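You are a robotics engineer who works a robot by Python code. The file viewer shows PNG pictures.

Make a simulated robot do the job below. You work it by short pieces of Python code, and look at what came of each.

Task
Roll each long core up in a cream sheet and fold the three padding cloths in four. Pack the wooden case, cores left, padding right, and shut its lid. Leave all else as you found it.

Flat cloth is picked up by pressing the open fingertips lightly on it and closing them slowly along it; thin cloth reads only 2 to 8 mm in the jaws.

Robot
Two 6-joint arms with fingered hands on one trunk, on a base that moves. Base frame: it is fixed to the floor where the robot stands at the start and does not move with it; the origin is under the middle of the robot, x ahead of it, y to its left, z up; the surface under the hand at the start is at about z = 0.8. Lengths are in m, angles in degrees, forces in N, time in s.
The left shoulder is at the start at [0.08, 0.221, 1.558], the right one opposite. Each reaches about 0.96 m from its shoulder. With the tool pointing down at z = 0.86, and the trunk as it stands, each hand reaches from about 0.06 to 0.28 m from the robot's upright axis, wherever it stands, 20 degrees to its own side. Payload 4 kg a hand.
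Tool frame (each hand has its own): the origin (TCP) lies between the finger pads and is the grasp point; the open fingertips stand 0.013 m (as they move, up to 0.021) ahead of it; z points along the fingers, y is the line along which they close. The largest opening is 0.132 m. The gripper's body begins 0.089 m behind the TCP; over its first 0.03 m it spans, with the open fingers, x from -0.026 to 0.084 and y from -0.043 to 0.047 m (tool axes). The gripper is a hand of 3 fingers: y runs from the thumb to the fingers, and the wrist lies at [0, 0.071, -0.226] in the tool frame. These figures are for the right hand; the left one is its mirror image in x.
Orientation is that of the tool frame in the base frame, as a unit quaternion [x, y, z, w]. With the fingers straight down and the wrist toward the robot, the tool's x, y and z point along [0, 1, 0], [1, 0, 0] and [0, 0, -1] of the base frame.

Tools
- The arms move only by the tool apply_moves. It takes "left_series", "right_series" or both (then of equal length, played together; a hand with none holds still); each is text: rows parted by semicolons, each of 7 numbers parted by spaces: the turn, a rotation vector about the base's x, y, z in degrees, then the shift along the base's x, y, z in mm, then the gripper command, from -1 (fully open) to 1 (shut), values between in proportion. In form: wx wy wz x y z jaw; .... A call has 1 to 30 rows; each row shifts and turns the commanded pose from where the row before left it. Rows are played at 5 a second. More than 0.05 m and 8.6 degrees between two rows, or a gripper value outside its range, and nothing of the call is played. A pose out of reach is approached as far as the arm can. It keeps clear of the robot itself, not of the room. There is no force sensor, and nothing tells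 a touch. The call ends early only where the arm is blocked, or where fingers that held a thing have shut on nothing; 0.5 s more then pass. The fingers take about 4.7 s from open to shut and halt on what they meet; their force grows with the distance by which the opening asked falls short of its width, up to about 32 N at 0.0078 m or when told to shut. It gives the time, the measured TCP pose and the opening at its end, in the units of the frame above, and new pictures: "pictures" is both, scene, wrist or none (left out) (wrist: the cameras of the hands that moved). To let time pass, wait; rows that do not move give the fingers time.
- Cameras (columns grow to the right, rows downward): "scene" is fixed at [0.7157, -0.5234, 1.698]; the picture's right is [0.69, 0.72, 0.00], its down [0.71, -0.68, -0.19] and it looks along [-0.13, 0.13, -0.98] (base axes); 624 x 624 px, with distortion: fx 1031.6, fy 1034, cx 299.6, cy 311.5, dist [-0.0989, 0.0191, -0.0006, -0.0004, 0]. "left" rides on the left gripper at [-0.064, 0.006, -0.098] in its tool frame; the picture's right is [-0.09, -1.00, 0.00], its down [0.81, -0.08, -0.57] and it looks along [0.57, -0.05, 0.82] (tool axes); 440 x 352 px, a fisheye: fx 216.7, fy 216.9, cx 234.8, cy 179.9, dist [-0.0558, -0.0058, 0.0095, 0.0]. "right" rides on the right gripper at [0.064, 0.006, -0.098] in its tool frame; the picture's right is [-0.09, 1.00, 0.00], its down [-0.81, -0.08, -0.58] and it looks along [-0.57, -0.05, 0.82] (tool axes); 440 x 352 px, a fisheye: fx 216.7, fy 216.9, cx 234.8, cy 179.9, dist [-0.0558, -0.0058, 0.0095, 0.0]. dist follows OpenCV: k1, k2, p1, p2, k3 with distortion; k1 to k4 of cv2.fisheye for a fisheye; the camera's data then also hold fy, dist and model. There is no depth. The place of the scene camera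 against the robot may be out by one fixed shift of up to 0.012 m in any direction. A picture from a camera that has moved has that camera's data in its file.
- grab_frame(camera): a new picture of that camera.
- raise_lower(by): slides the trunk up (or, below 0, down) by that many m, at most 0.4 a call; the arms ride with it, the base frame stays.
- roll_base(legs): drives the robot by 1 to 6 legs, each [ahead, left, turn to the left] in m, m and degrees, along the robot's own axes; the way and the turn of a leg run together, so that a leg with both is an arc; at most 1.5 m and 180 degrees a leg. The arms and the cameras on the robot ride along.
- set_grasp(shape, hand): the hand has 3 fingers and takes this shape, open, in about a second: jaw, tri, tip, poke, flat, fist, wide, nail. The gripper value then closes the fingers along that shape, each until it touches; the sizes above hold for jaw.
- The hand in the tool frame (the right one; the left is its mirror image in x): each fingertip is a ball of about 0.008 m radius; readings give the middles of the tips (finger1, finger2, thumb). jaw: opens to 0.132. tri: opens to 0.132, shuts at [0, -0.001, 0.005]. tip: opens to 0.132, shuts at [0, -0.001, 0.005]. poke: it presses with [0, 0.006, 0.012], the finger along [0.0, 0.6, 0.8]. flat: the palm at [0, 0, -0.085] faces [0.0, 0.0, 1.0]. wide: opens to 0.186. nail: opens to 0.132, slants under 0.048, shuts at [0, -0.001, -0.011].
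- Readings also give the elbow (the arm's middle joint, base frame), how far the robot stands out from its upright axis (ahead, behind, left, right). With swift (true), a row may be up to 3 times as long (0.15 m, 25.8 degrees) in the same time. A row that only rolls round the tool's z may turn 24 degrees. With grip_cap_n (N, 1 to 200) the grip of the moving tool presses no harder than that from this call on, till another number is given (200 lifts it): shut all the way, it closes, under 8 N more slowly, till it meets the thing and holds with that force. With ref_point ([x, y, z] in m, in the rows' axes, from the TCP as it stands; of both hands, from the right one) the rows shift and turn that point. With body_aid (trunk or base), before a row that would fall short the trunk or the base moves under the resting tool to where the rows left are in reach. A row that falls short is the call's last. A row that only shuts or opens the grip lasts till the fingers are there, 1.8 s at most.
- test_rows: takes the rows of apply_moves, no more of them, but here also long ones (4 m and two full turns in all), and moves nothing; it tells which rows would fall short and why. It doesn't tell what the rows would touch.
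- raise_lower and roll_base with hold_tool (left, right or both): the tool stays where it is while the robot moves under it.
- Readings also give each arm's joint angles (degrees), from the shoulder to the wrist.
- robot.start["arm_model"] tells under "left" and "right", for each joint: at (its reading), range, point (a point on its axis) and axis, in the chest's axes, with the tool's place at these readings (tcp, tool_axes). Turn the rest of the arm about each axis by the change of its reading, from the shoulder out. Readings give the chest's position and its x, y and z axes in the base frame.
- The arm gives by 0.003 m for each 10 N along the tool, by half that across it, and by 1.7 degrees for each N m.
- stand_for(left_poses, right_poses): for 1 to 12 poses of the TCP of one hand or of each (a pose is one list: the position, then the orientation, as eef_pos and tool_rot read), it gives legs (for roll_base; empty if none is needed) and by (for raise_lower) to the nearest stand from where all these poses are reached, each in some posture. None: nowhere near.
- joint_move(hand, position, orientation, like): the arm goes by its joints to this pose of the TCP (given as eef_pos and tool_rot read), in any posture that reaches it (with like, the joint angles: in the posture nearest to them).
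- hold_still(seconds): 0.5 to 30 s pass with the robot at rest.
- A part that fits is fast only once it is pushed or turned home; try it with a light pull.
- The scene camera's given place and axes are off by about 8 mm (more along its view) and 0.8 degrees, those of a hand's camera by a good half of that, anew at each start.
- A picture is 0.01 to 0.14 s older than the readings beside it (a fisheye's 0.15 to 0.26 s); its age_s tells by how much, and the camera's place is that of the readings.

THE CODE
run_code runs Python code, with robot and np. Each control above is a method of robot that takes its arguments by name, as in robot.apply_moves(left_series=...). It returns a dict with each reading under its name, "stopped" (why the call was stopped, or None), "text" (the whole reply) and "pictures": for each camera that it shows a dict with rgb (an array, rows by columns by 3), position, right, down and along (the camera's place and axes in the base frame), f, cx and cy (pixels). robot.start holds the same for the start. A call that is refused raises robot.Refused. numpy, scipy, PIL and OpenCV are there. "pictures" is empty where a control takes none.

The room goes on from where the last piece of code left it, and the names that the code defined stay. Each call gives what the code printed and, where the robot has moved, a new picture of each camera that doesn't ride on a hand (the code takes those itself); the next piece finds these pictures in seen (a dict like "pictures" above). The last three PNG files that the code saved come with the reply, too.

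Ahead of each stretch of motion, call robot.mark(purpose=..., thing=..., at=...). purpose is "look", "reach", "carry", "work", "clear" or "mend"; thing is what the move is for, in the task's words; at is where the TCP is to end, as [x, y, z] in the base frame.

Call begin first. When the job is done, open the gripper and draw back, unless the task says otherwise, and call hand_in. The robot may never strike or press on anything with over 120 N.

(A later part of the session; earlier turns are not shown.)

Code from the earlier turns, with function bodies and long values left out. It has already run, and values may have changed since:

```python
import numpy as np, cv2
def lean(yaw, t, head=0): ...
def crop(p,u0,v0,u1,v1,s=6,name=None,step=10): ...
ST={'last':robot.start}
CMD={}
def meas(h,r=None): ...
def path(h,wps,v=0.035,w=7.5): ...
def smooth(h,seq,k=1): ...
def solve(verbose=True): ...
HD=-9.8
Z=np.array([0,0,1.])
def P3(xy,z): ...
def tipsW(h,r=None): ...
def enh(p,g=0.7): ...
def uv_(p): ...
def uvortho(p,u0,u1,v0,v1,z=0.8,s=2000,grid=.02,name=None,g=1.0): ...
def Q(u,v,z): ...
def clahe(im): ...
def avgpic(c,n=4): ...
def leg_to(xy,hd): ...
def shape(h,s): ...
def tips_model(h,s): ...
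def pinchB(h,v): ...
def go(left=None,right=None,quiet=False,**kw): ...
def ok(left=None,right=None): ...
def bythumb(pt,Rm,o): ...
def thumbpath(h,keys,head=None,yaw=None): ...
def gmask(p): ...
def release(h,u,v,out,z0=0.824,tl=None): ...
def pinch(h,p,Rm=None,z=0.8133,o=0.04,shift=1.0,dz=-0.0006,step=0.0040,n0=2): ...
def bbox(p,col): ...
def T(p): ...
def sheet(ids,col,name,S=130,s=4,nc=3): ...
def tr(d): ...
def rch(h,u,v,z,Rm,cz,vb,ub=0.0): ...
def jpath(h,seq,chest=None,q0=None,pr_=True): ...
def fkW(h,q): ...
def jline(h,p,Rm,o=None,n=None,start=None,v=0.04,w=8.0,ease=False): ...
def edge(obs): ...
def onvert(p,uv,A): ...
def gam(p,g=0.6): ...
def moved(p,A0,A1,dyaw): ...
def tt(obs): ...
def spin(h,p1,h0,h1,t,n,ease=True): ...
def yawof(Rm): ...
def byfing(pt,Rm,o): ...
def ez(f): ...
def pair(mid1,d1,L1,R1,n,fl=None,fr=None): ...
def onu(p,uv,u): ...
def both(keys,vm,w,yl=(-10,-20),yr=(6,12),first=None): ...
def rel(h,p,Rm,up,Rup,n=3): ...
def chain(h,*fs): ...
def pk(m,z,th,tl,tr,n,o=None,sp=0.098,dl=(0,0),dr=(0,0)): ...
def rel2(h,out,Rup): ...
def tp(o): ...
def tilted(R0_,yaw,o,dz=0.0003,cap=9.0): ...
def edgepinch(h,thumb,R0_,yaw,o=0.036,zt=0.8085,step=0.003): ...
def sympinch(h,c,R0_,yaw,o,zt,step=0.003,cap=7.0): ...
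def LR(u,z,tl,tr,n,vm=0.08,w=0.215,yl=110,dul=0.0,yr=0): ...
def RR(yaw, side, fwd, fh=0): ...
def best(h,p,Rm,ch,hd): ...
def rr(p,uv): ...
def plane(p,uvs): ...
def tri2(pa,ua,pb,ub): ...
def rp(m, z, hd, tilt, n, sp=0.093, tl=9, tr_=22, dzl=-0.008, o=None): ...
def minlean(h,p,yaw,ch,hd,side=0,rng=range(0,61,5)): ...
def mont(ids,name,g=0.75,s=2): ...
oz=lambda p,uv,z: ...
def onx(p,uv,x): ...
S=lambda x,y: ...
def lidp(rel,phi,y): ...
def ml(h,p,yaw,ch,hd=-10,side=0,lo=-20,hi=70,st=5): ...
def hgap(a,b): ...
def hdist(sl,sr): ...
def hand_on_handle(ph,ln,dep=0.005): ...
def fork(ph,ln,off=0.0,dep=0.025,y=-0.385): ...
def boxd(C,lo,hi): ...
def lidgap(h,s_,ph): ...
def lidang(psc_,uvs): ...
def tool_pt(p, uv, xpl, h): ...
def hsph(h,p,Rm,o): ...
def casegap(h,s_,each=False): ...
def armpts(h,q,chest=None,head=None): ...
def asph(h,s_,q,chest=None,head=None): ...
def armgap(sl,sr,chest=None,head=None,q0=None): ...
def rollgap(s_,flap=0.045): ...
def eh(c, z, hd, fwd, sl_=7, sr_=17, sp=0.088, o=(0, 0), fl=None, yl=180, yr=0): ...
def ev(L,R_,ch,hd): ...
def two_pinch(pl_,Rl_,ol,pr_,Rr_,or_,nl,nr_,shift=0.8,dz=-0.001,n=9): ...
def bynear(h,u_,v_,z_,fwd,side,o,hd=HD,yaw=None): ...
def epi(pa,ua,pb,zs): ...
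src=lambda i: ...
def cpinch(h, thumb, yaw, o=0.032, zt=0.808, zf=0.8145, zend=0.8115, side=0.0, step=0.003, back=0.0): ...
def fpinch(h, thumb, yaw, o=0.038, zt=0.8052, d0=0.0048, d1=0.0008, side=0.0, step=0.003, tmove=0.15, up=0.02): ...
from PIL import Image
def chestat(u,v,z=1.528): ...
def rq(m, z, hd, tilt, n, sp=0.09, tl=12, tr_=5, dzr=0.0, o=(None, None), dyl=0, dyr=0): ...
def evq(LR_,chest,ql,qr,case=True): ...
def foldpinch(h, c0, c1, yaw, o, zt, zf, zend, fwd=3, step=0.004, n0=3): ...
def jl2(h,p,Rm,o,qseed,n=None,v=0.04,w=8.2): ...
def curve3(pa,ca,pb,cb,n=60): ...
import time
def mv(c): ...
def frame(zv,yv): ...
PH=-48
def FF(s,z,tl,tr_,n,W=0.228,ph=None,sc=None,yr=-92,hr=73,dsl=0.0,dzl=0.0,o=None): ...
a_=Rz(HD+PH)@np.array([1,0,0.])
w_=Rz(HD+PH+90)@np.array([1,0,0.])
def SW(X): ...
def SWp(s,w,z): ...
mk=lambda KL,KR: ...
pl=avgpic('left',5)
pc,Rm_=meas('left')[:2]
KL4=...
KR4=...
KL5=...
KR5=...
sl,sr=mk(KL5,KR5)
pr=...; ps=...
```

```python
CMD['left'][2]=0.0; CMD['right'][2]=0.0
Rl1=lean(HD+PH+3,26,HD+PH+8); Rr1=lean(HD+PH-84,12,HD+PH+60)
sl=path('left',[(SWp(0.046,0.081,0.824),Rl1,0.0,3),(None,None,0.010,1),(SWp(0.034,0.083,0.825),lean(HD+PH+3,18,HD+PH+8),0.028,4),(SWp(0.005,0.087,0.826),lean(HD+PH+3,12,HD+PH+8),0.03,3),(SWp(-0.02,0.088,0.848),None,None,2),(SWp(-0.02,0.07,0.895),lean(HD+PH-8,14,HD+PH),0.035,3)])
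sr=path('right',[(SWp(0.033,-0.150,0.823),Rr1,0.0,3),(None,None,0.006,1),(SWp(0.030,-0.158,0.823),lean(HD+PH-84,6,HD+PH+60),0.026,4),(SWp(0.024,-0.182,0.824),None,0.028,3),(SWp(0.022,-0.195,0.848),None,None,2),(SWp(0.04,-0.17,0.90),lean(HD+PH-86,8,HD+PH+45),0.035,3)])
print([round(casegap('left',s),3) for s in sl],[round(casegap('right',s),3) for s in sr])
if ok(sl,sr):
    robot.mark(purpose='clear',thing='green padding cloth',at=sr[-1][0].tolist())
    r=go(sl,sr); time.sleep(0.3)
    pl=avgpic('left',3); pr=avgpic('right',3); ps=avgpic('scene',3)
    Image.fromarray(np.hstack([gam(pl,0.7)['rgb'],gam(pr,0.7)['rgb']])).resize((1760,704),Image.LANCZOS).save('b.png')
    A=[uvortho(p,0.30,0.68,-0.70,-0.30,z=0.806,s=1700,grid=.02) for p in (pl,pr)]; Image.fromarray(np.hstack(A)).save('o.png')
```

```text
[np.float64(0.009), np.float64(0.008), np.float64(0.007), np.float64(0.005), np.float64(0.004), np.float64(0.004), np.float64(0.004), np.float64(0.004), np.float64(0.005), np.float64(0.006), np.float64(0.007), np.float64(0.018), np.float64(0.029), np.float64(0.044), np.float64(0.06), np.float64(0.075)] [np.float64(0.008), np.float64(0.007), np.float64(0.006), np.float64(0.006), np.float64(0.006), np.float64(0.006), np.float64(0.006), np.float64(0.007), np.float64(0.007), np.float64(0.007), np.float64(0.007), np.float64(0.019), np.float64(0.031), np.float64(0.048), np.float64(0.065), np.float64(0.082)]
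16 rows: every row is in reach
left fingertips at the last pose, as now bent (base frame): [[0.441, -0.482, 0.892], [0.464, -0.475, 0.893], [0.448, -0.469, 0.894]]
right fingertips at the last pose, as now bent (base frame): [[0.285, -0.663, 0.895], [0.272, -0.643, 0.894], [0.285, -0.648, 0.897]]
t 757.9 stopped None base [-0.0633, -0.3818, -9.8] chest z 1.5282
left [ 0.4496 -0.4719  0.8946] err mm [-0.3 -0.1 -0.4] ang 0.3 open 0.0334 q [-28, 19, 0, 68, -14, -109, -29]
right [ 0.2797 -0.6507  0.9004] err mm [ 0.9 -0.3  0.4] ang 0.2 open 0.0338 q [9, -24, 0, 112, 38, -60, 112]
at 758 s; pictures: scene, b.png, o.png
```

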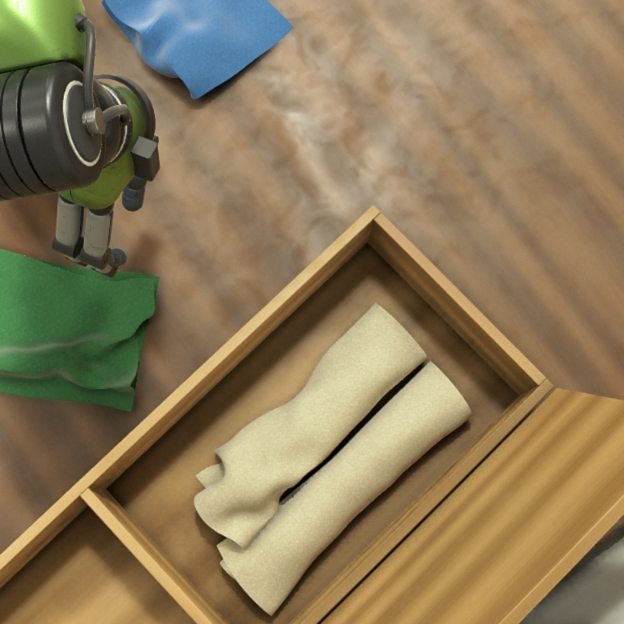

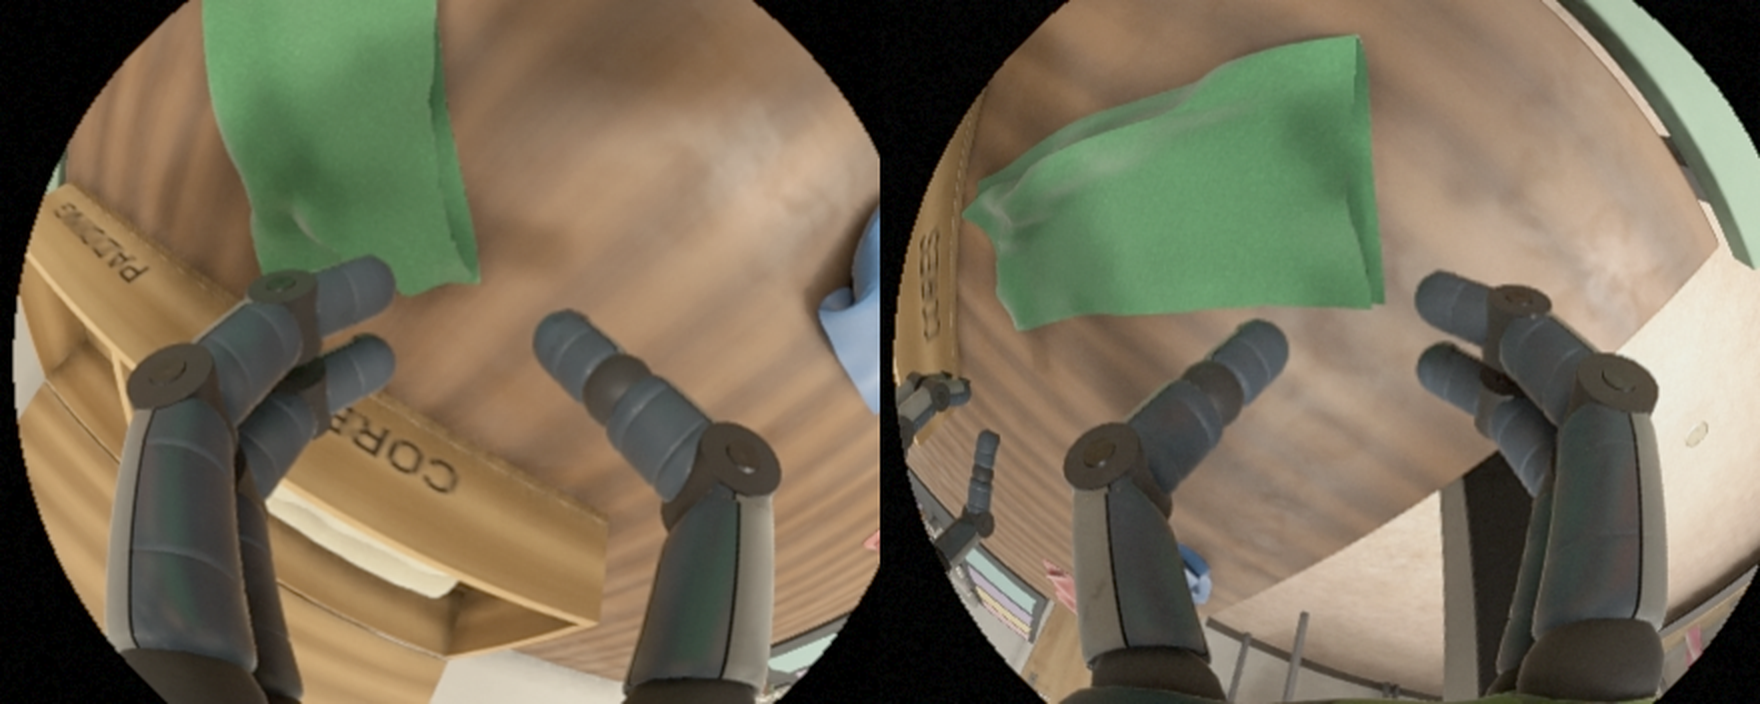

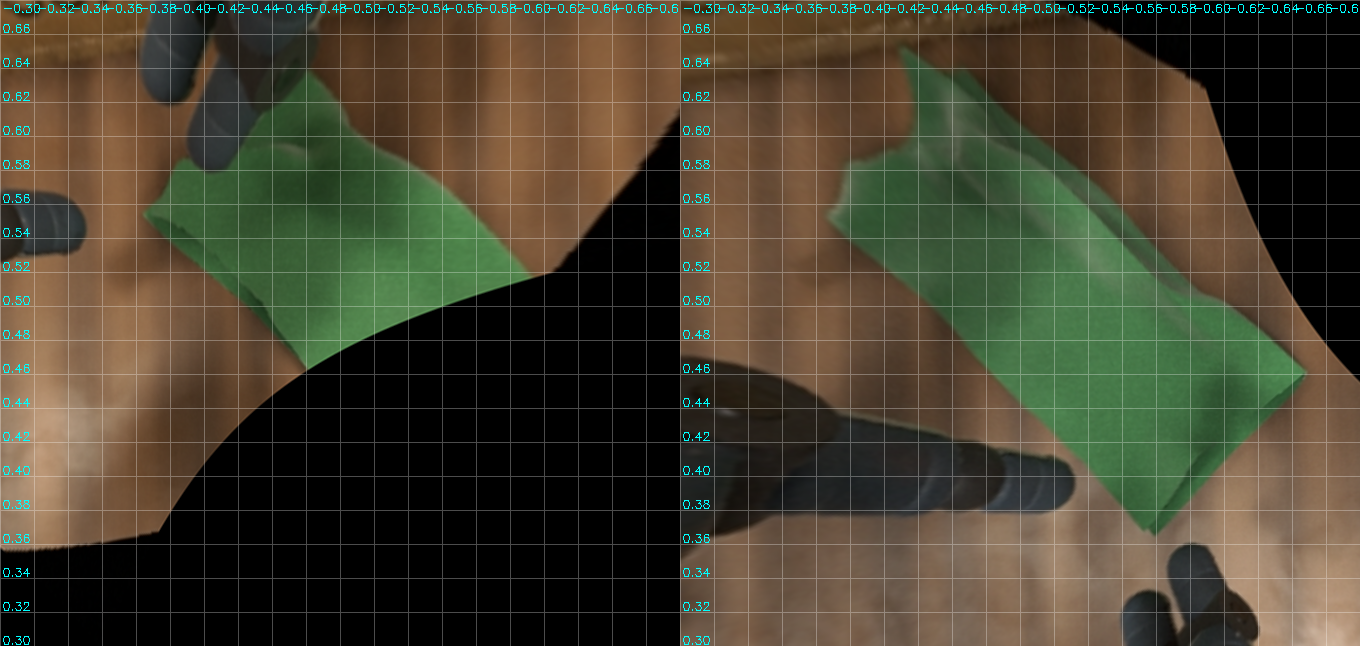

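```python
print([SW(oz(pr,uv,0.805)) for uv in [(252,152),(246,155),(239,18),(70,165)]],[SW(oz(ps,uv,0.805)) for uv in [(159,278),(131,410)]])
PR=PH+3
Rp=lean(HD+PR-90,2,HD+PR+180); pP=SWp(0.103,-0.033,0.8122)
RLw=lean(HD+PR-90,14,HD+PR); pLw=SWp(0.0,-0.030,0.925)
sl=smooth('left',jl2('left',pLw,RLw,0.056,[-55,0,0,90,-50,-90,-70]),1)
sr=smooth('right',path('right',[(P3(pP,0.875)-0.03*w_,Rp,0.05,5),(P3(pP,0.842),Rp,0.064,4)]),1)
_=jpath('left',sl[-1:]); _=jpath('right',sr[-1:]); g=armgap(sl,sr); print(g)
if ok(sl,sr) and min(g)>0.012:
    robot.mark(purpose='reach',thing='green padding cloth',at=pP.tolist())
    r=go(sl,sr)
    pl=avgpic('left',3); pr=avgpic('right',3)
    Image.fromarray(np.hstack([gam(pl,0.7)['rgb'],gam(pr,0.7)['rgb']])).resize((1760,704),Image.LANCZOS).save('b.png')
```

```text
[array([ 0.014, -0.176,  0.805]), array([ 0.011, -0.17 ,  0.805]), array([ 0.147, -0.166,  0.805]), array([-0.002,  0.091,  0.805])] [array([0.003, 0.098, 0.805]), array([0.122, 0.106, 0.805])]
[ 0.463 -0.47   0.925] [-47, 8, 0, 86, -41, -83, -82] 0.000
[ 0.529 -0.549  0.842] [0, 5, 0, 75, 35, -56, 123] 0.000
[0.114 0.086 0.062 0.049 0.046 0.04  0.041 0.041 0.038 0.034]
10 rows: every row is in reach
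left fingertips at the last pose, as now bent (base frame): [[0.349, -0.548, 0.915], [0.362, -0.567, 0.921], [0.398, -0.527, 0.919]]
right fingertips at the last pose, as now bent (base frame): [[0.416, -0.656, 0.837], [0.401, -0.637, 0.837], [0.451, -0.616, 0.838]]
t 760.4 stopped None base [-0.0633, -0.3818, -9.8] chest z 1.5282
left [ 0.3754 -0.542   0.9245] err mm [-0.5 -0.  -0.5] ang 0.4 open 0.0542 q [-48, 7, 0, 87, -41, -84, -82]
right [ 0.4285 -0.631   0.8429] err mm [ 0.2 -0.3  0.9] ang 0.2 open 0.0628 q [-1, 4, 0, 77, 34, -56, 124]
at 760 s; pictures: scene, b.png
```

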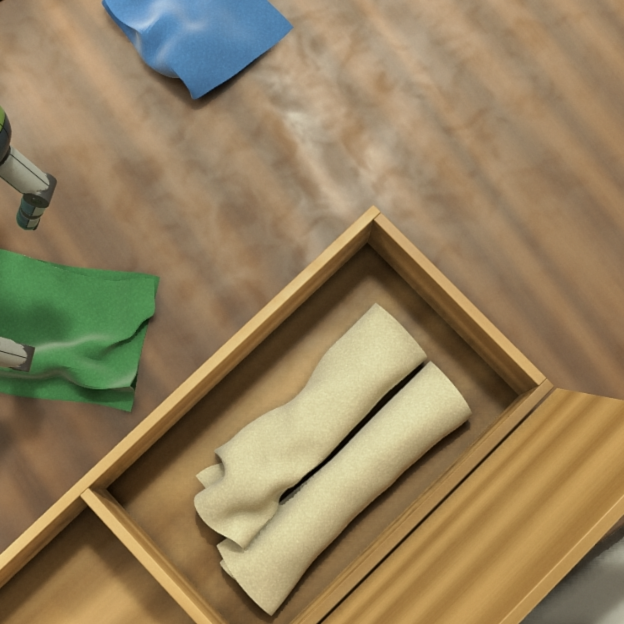

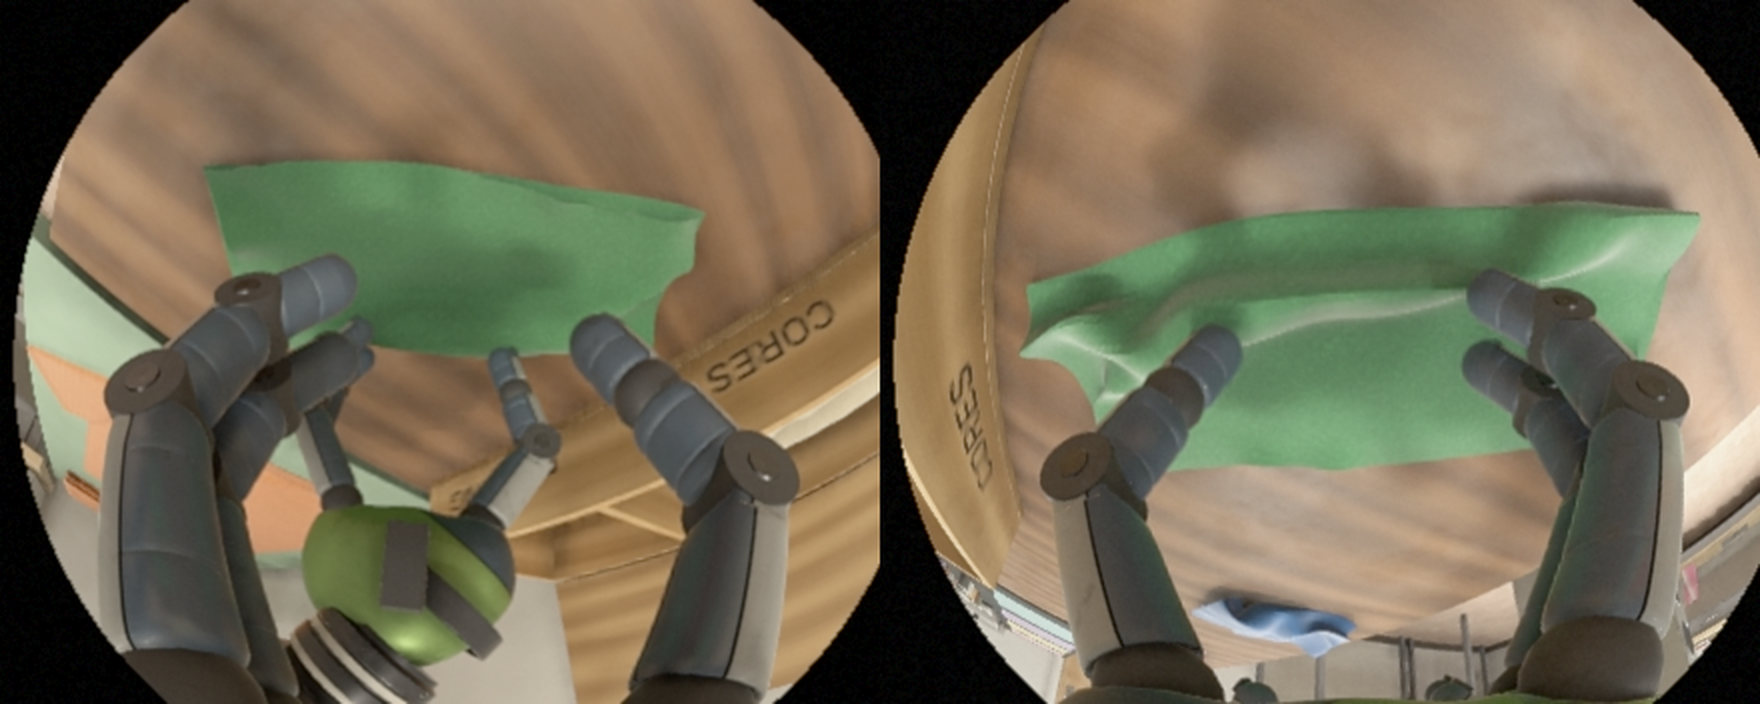

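```python
pP=SWp(0.104,-0.032,0.8122)
sr=chain('right',lambda:pinch('right',pP,Rp,z=0.8122,o=0.064,shift=0.15,step=0.004,n0=3))
if ok(None,sr):
    r=go(None,sr,grip_cap_n=18)
    print(ST['last']['right_fingertips'])
    pl=avgpic('left',3); pr=avgpic('right',3)
    Image.fromarray(np.hstack([gam(pl,0.7)['rgb'],gam(pr,0.7)['rgb']])).resize((1760,704),Image.LANCZOS).save('b.png')
```

```text
24 rows: every row is in reach
right fingertips at the last pose, as now bent (base frame): [[0.402, -0.667, 0.807], [0.389, -0.648, 0.807], [0.461, -0.612, 0.809]]
t 768.3 stopped None base [-0.0633, -0.3818, -9.8] chest z 1.5282
left [ 0.3754 -0.5419  0.9246] err mm [-0.5  0.1 -0.4] ang 0.2 open 0.0542 q [-48, 7, 0, 87, -41, -84, -82]
right [ 0.4285 -0.6346  0.8149] err mm [ 2.6 -0.9  3.3] ang 0.3 open 0.012 q [0, 6, 0, 70, 36, -52, 120]
[[0.012, 0.011, 0.0037], [-0.0119, 0.0075, 0.0031], [0.0, -0.0089, 0.0014]]
at 768 s; pictures: scene, b.png
```

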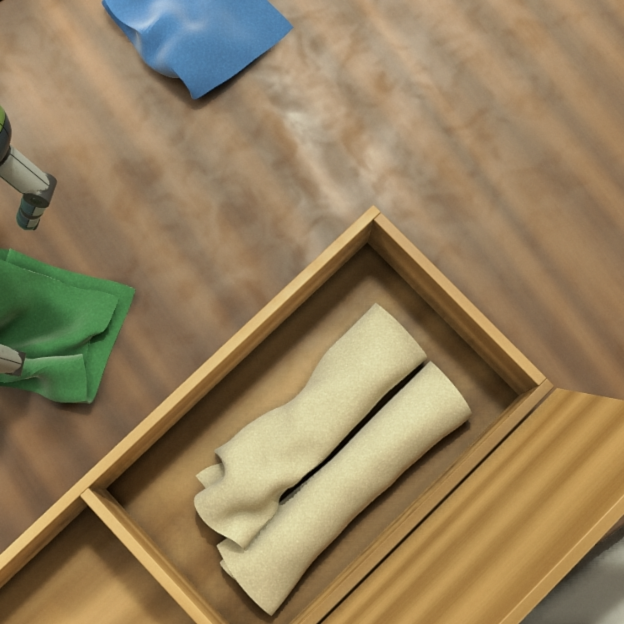

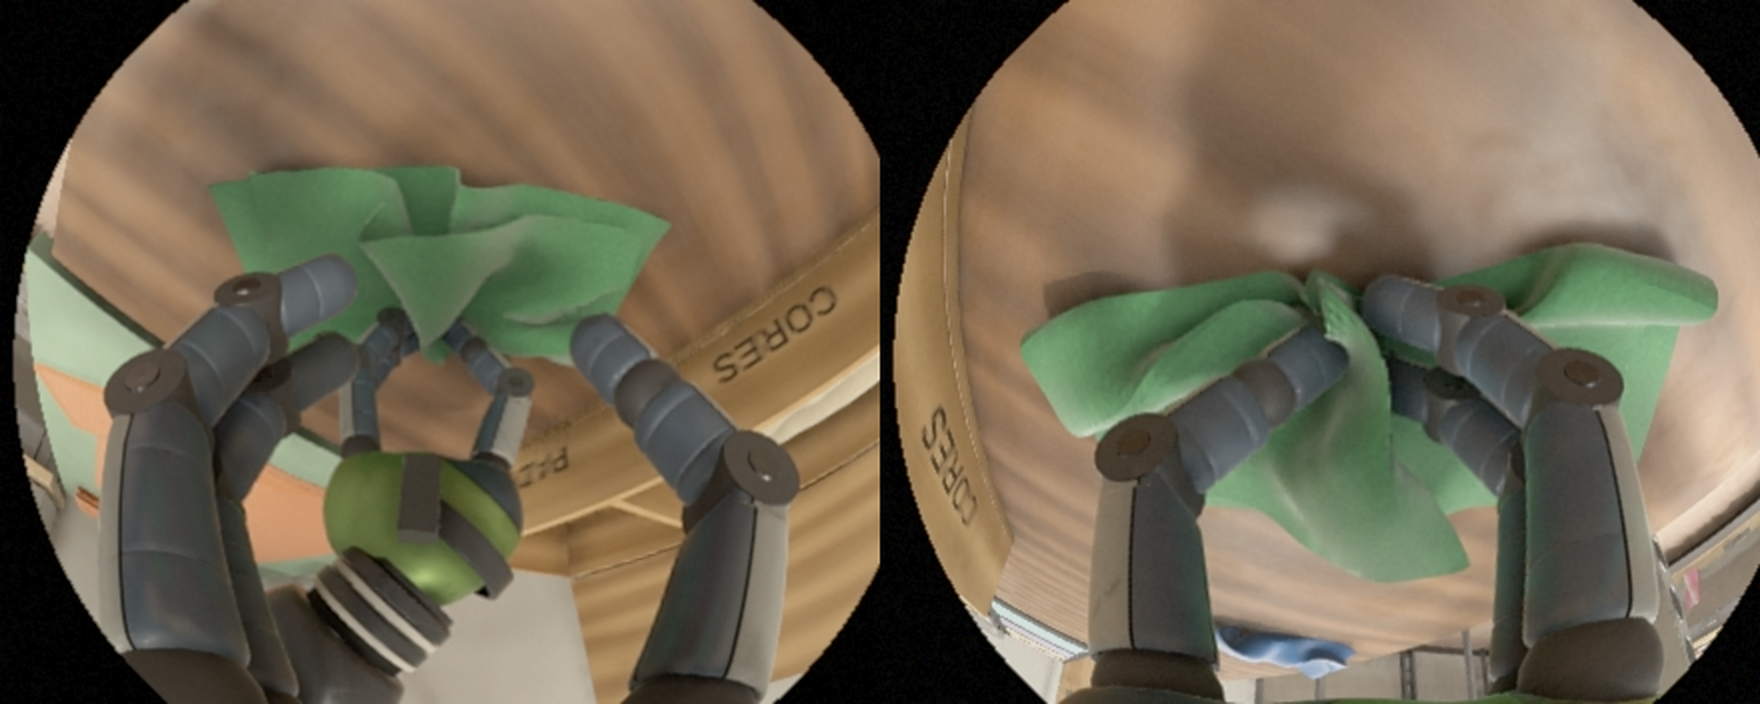

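```python
p0,R0c,_=CMD['right']
Rr2=lean(HD+PR-90,6,HD+PR+180)
sr=smooth('right',path('right',[(p0+0.012*Z,None,None,2),(P3(p0+0.006*a_,0.872),Rr2,None,4)]),1)
g=armgap(None,sr); print(g)
if ok(None,sr) and min(g)>0.01:
    robot.mark(purpose='work',thing='second fold of the green padding cloth',at=sr[-1][0].tolist())
    r=go(None,sr)
    pl=avgpic('left',3); pr=avgpic('right',3)
    Image.fromarray(np.hstack([gam(pl,0.7)['rgb'],gam(pr,0.7)['rgb']])).resize((1760,704),Image.LANCZOS).save('b.png')
```

```text
[0.043 0.041 0.04  0.039 0.039 0.04 ]
6 rows: every row is in reach
right fingertips at the last pose, as now bent (base frame): [[0.428, -0.656, 0.868], [0.417, -0.635, 0.871], [0.438, -0.635, 0.872]]
t 770.0 stopped None base [-0.0633, -0.3818, -9.8] chest z 1.5282
left [ 0.3756 -0.5422  0.9245] err mm [-0.3 -0.2 -0.5] ang 0.2 open 0.0542 q [-48, 7, 0, 87, -41, -84, -82]
right [ 0.4302 -0.6404  0.8732] err mm [ 1.1 -1.6  1.2] ang 0.4 open 0.0103 q [2, 6, 0, 81, 35, -64, 126]
at 770 s; pictures: scene, b.png
```

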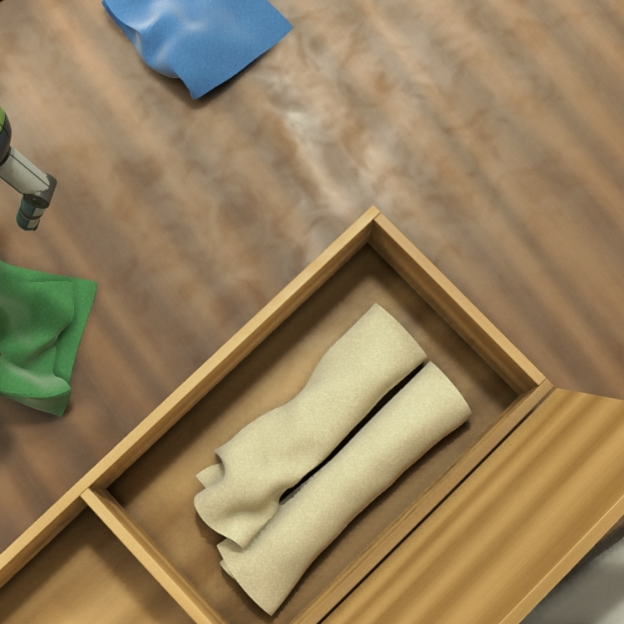

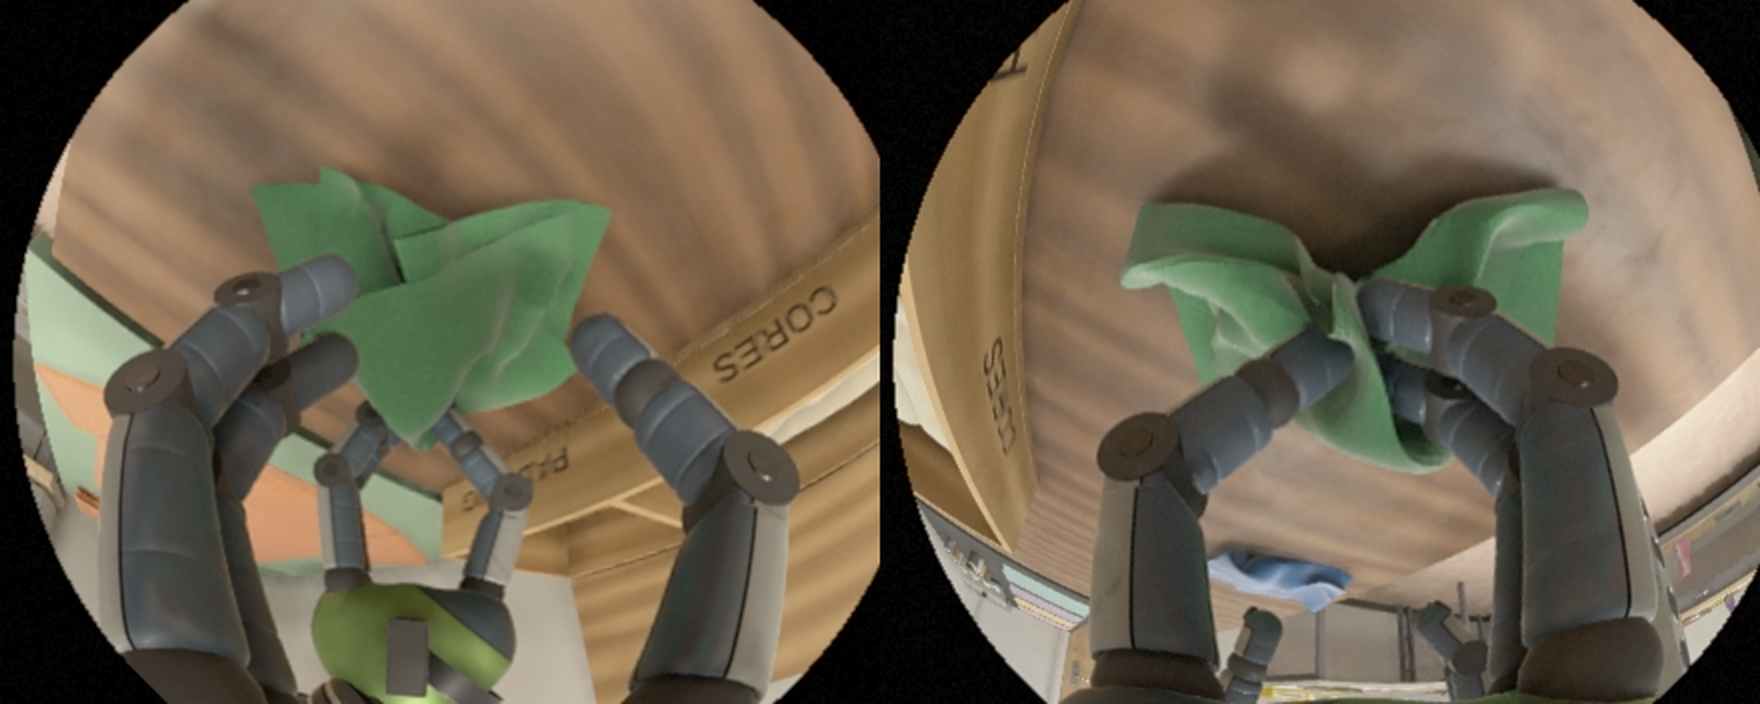

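```python
pl=avgpic('left',8); crop(gam(pl,.55),110,70,320,235,5,'a.png'); pr=avgpic('right',6); crop(gam(pr,.55),110,80,370,250,4,'b.png'); ps=avgpic('scene',4); crop(gam(ps,.5),0,240,120,430,5,'c.png')
```

```text
at 770 s; pictures: a.png, b.png, c.png
```

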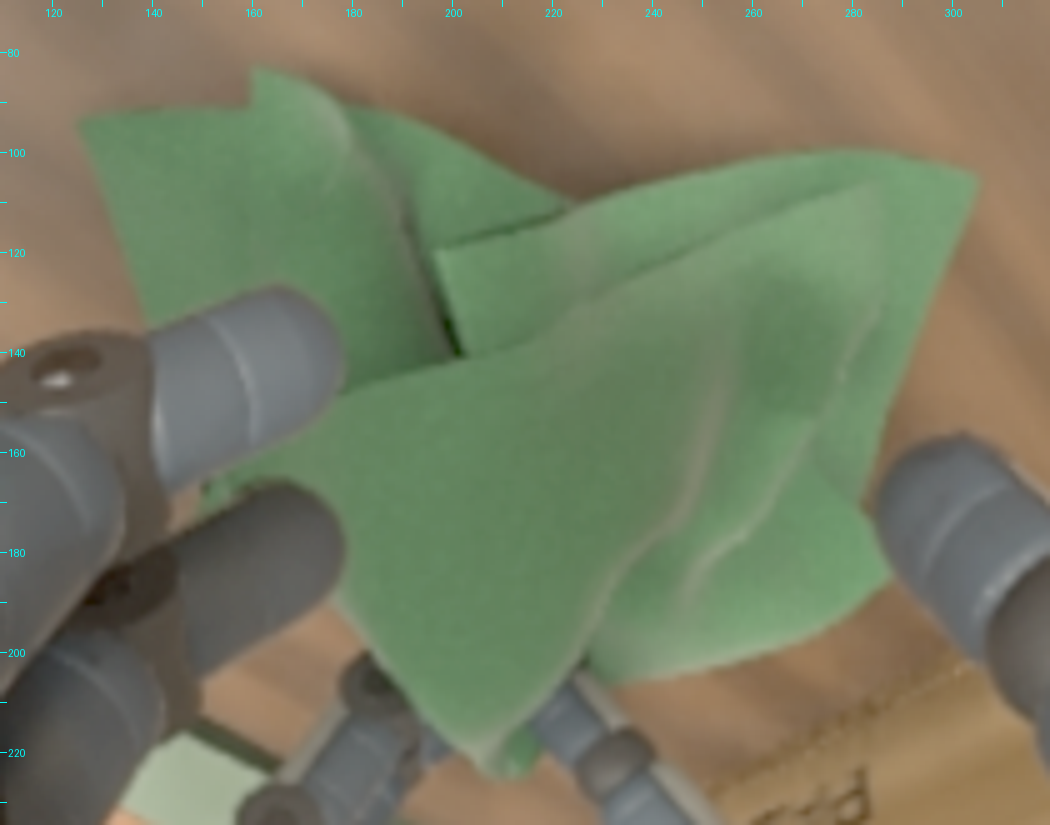

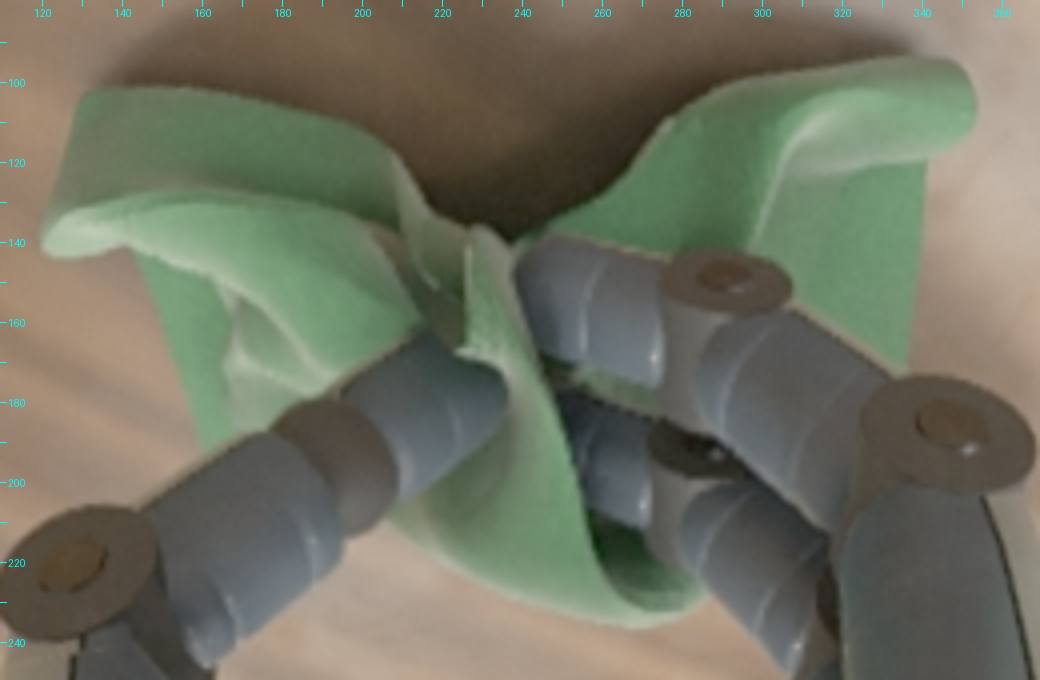

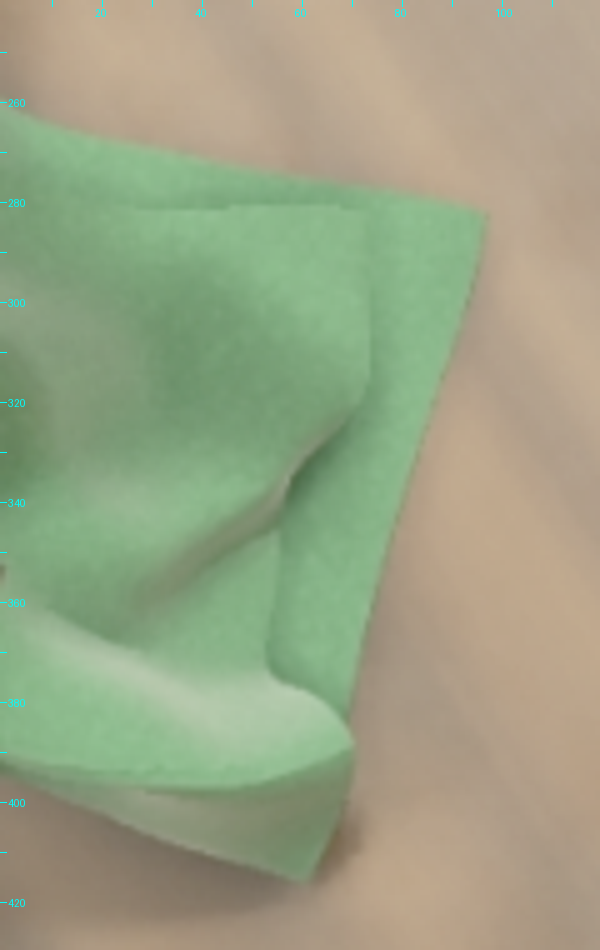

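```python
p0,R0c,_=CMD['right']
Rr3=lean(HD+PR-90,28,HD+PR+180)
sr=smooth('right',path('right',[(P3(p0-0.006*a_-0.008*w_,0.888),Rr3,None,6)]),1)
g=armgap(None,sr); print(g); _=jpath('right',sr[-1:]); print(casegap('right',sr[-1]))
if ok(None,sr) and min(g)>0.01:
    r=go(None,sr); time.sleep(0.5)
    PLa=pl; pl=avgpic('left',6); crop(gam(pl,.55),110,60,320,235,5,'a.png'); pr=avgpic('right',4); crop(gam(pr,.55),110,80,370,280,4,'b.png')
```

```text
[0.048 0.051 0.056 0.061 0.064 0.066]
[ 0.522 -0.557  0.888] [9, 16, 0, 65, 48, -79, 127] 0.000
0.06895160328227468
6 rows: every row is in reach
right fingertips at the last pose, as now bent (base frame): [[0.418, -0.652, 0.881], [0.407, -0.635, 0.892], [0.427, -0.635, 0.888]]
t 772.1 stopped None base [-0.0633, -0.3818, -9.8] chest z 1.5282
left [ 0.3755 -0.5423  0.9245] err mm [-0.4 -0.3 -0.5] ang 0.2 open 0.0542 q [-48, 7, 0, 87, -41, -84, -82]
right [ 0.4201 -0.6395  0.8892] err mm [ 1.  -1.5  1.2] ang 0.5 open 0.0103 q [9, 15, 0, 67, 48, -80, 128]
at 773 s; pictures: scene, a.png, b.png
```

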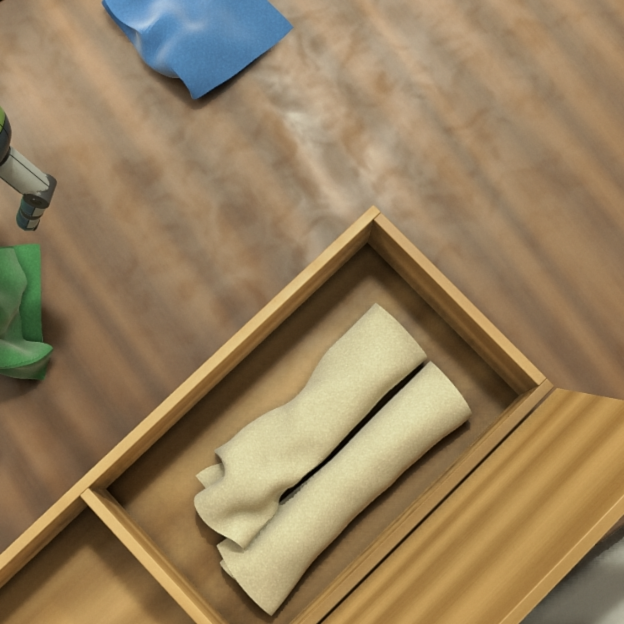

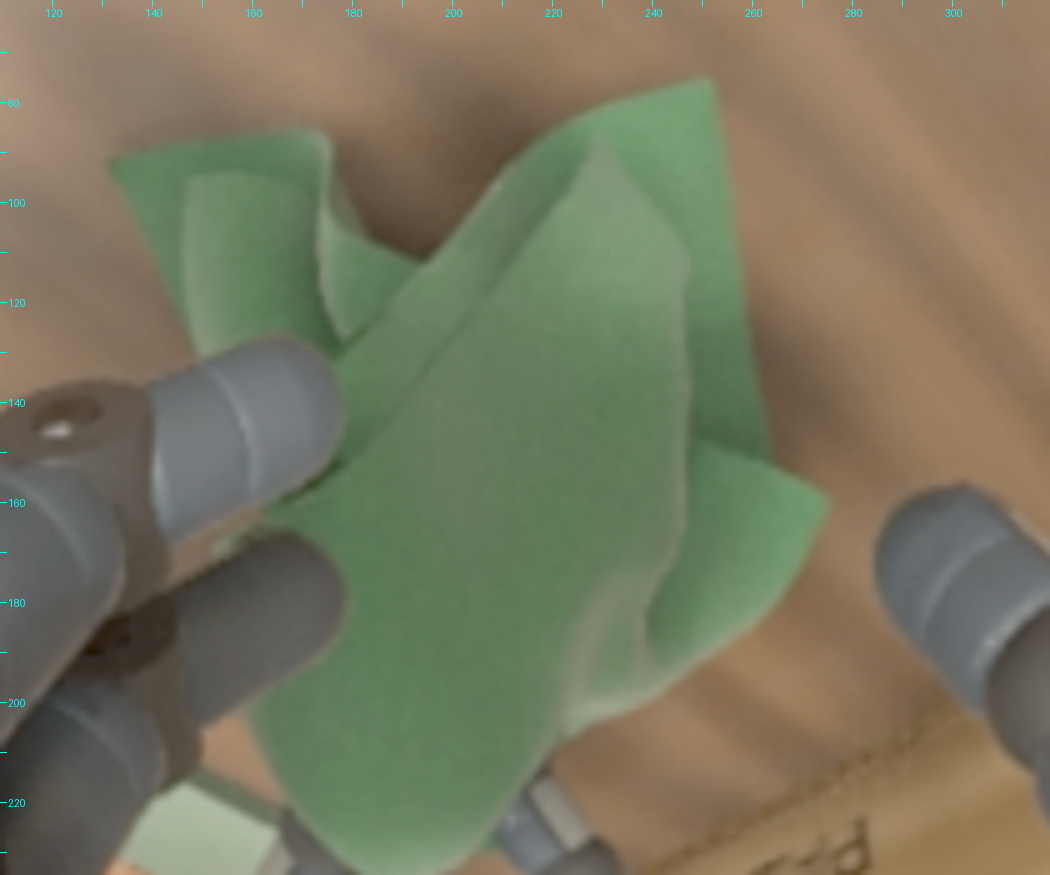

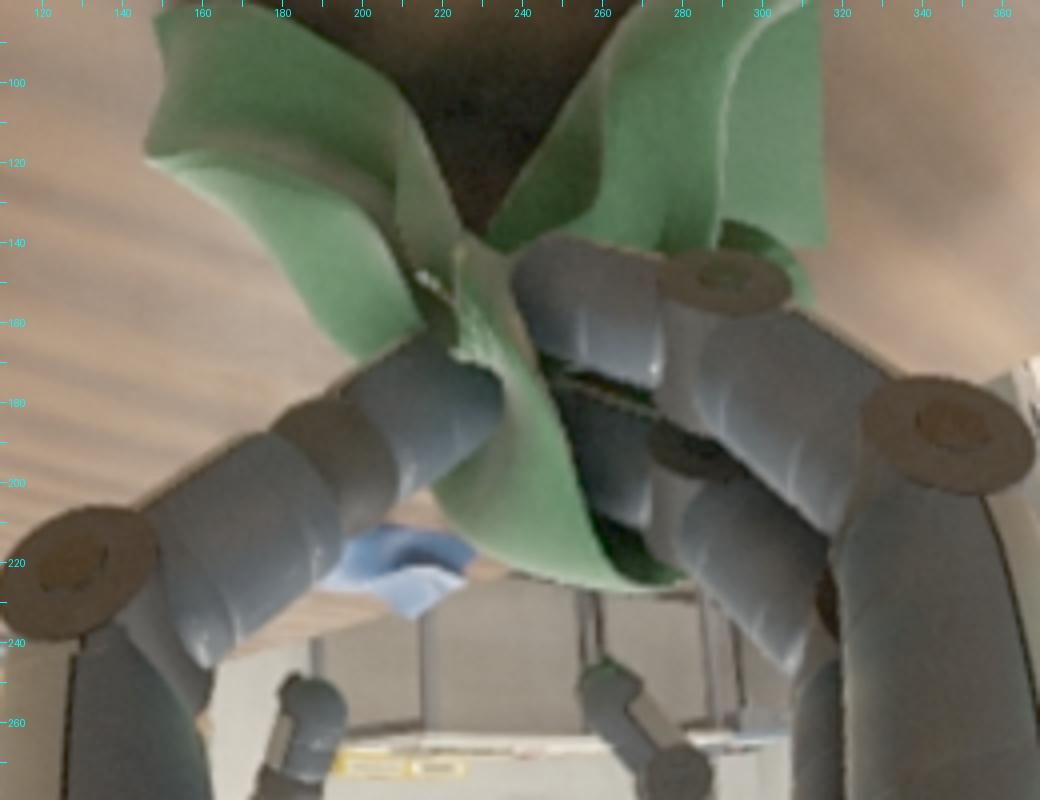

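```python
RLw=lean(HD+PR-90+12,12,HD+PR+12); pLw=SWp(0.008,-0.078,0.918)
sl=smooth('left',path('left',[(pLw,RLw,0.07,5)]),1)
g=armgap(sl,None); print(g); _=jpath('left',sl[-1:])
if ok(sl,None) and min(g)>0.01:
    robot.mark(purpose='reach',thing='green padding cloth',at=SWp(0.02,-0.07,0.86).tolist())
    r=go(sl,None)
    PLa=pl; pl=avgpic('left',6); crop(gam(pl,.55),130,60,340,260,5,'a.png'); pr=avgpic('right',4); crop(gam(pr,.55),110,80,370,280,4,'b.png')
```

```text
[0.053 0.04  0.028 0.015 0.003]
[ 0.432 -0.508  0.918] [-54, 13, 0, 78, -41, -95, -67] 0.000
5 rows: every row is in reach
left fingertips at the last pose, as now bent (base frame): [[0.308, -0.593, 0.909], [0.324, -0.609, 0.914], [0.364, -0.548, 0.913]]
at 773 s; pictures: scene
```

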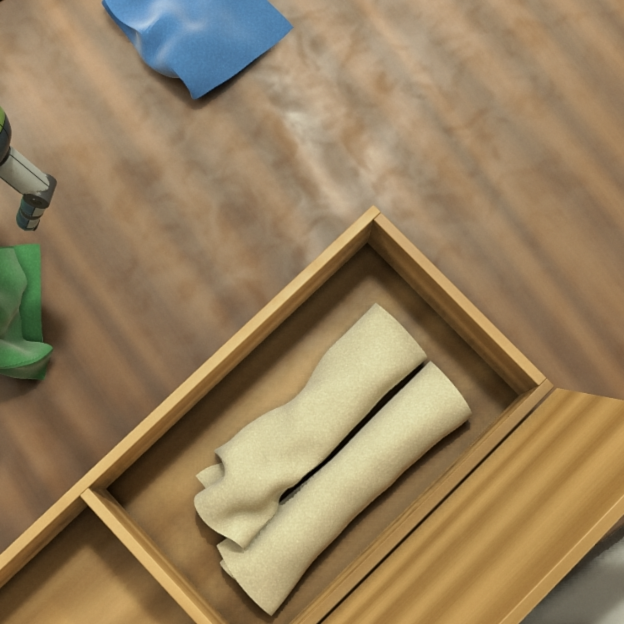

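```python
p0,R0c,_=CMD['right']
Rr4=lean(HD+PR-90-28,26,HD+PR+180-12)
sr=smooth('right',path('right',[(P3(p0+0.012*w_,0.890),Rr4,None,6)]),1)
g=armgap(None,sr); print(g); _=jpath('right',sr[-1:]); print(casegap('right',sr[-1]))
if ok(None,sr) and min(g)>0.01:
    robot.mark(purpose='work',thing='second fold of the green padding cloth',at=sr[-1][0].tolist())
    r=go(None,sr); time.sleep(0.5)
    PLa=pl; pl=avgpic('left',6); crop(gam(pl,.55),110,60,320,255,5,'a.png'); pr=avgpic('right',4); crop(gam(pr,.55),110,80,370,280,4,'b.png')
```

```text
[0.066 0.066 0.066 0.063 0.06  0.057]
[ 0.53  -0.549  0.89 ] [6, 10, 0, 76, 36, -65, 156] 0.000
0.07241600877448862
6 rows: every row is in reach
right fingertips at the last pose, as now bent (base frame): [[0.422, -0.644, 0.884], [0.421, -0.622, 0.894], [0.438, -0.632, 0.889]]
t 774.4 stopped None base [-0.0633, -0.3818, -9.8] chest z 1.5282
left [ 0.3756 -0.5422  0.9244] err mm [-0.3 -0.2 -0.6] ang 0.2 open 0.0542 q [-48, 7, 0, 87, -41, -84, -82]
right [ 0.4308 -0.6327  0.8916] err mm [ 1.5 -1.1  1.6] ang 0.3 open 0.0103 q [6, 9, 0, 77, 35, -65, 157]
at 775 s; pictures: scene, a.png, b.png
```

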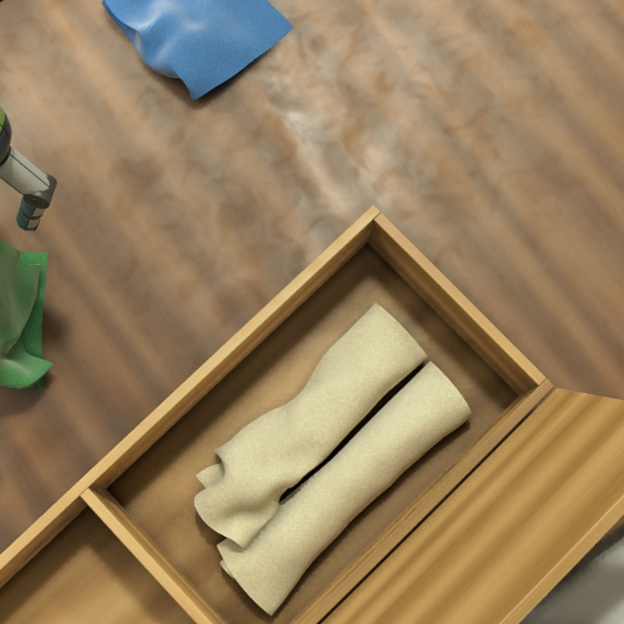

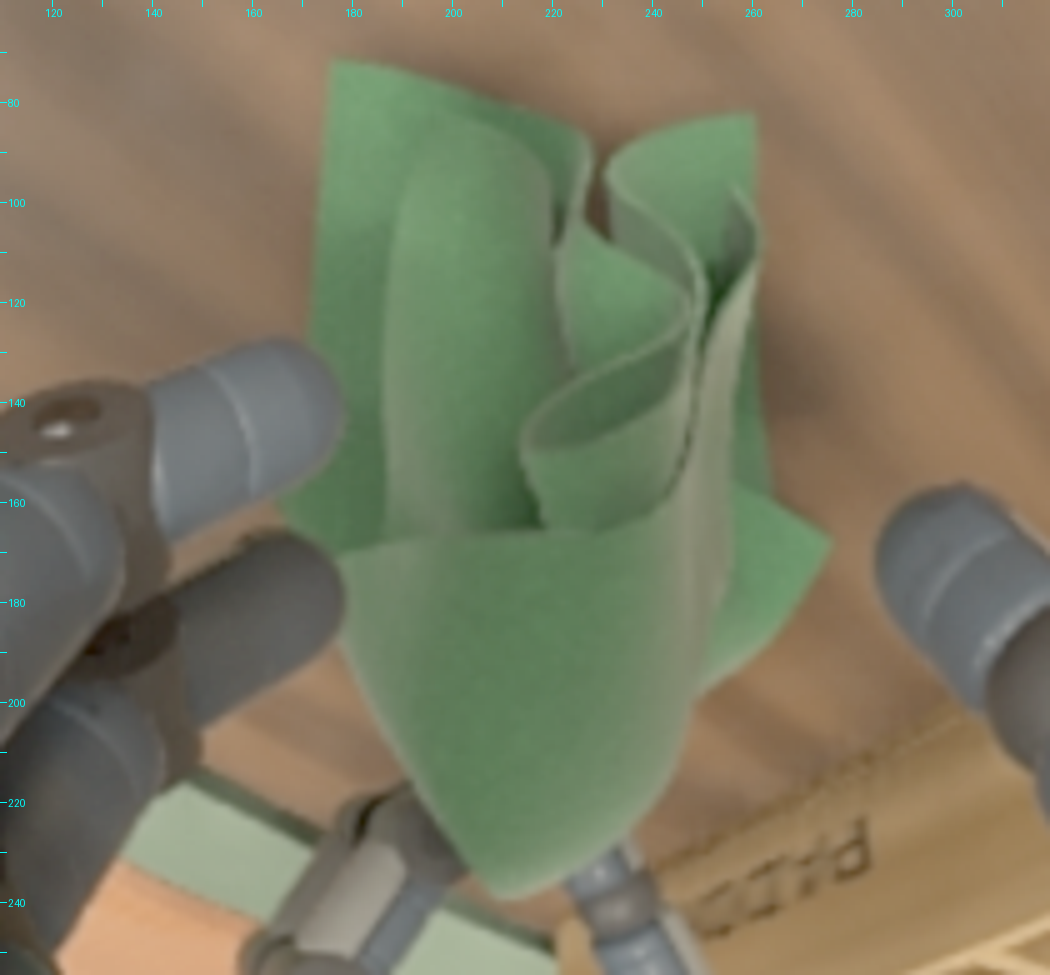

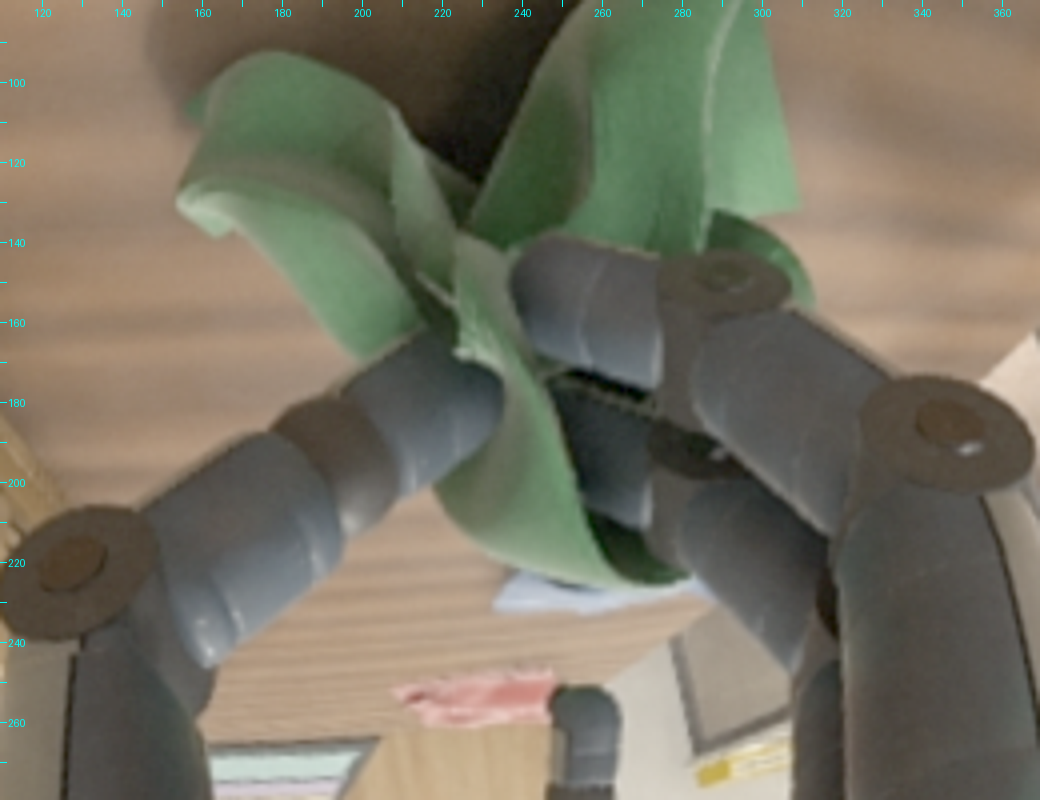

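```python
RLw=lean(HD+PR-90,14,HD+PR); pLw=SWp(0.010,-0.045,0.906)
sl=smooth('left',path('left',[(pLw,RLw,0.07,4)]),1)
g=armgap(sl,None); print(g)
if ok(sl,None) and min(g)>0.01:
    robot.mark(purpose='reach',thing='green padding cloth',at=SWp(0.02,-0.04,0.85).tolist())
    r=go(sl,None)
    PLa=pl; pl=avgpic('left',6); crop(gam(pl,.55),130,40,340,255,5,'a.png')
```

```text
[0.052 0.047 0.042 0.037]
4 rows: every row is in reach
left fingertips at the last pose, as now bent (base frame): [[0.334, -0.57, 0.896], [0.346, -0.59, 0.902], [0.398, -0.538, 0.901]]
t 775.7 stopped None base [-0.0633, -0.3818, -9.8] chest z 1.5282
left [ 0.3685 -0.5581  0.9052] err mm [-0.1  0.3 -0.8] ang 0.4 open 0.0695 q [-49, 9, 0, 81, -42, -82, -78]
right [ 0.4307 -0.6328  0.8914] err mm [ 1.4 -1.2  1.4] ang 0.3 open 0.0103 q [6, 9, 0, 77, 35, -65, 157]
at 776 s; pictures: scene, a.png
```

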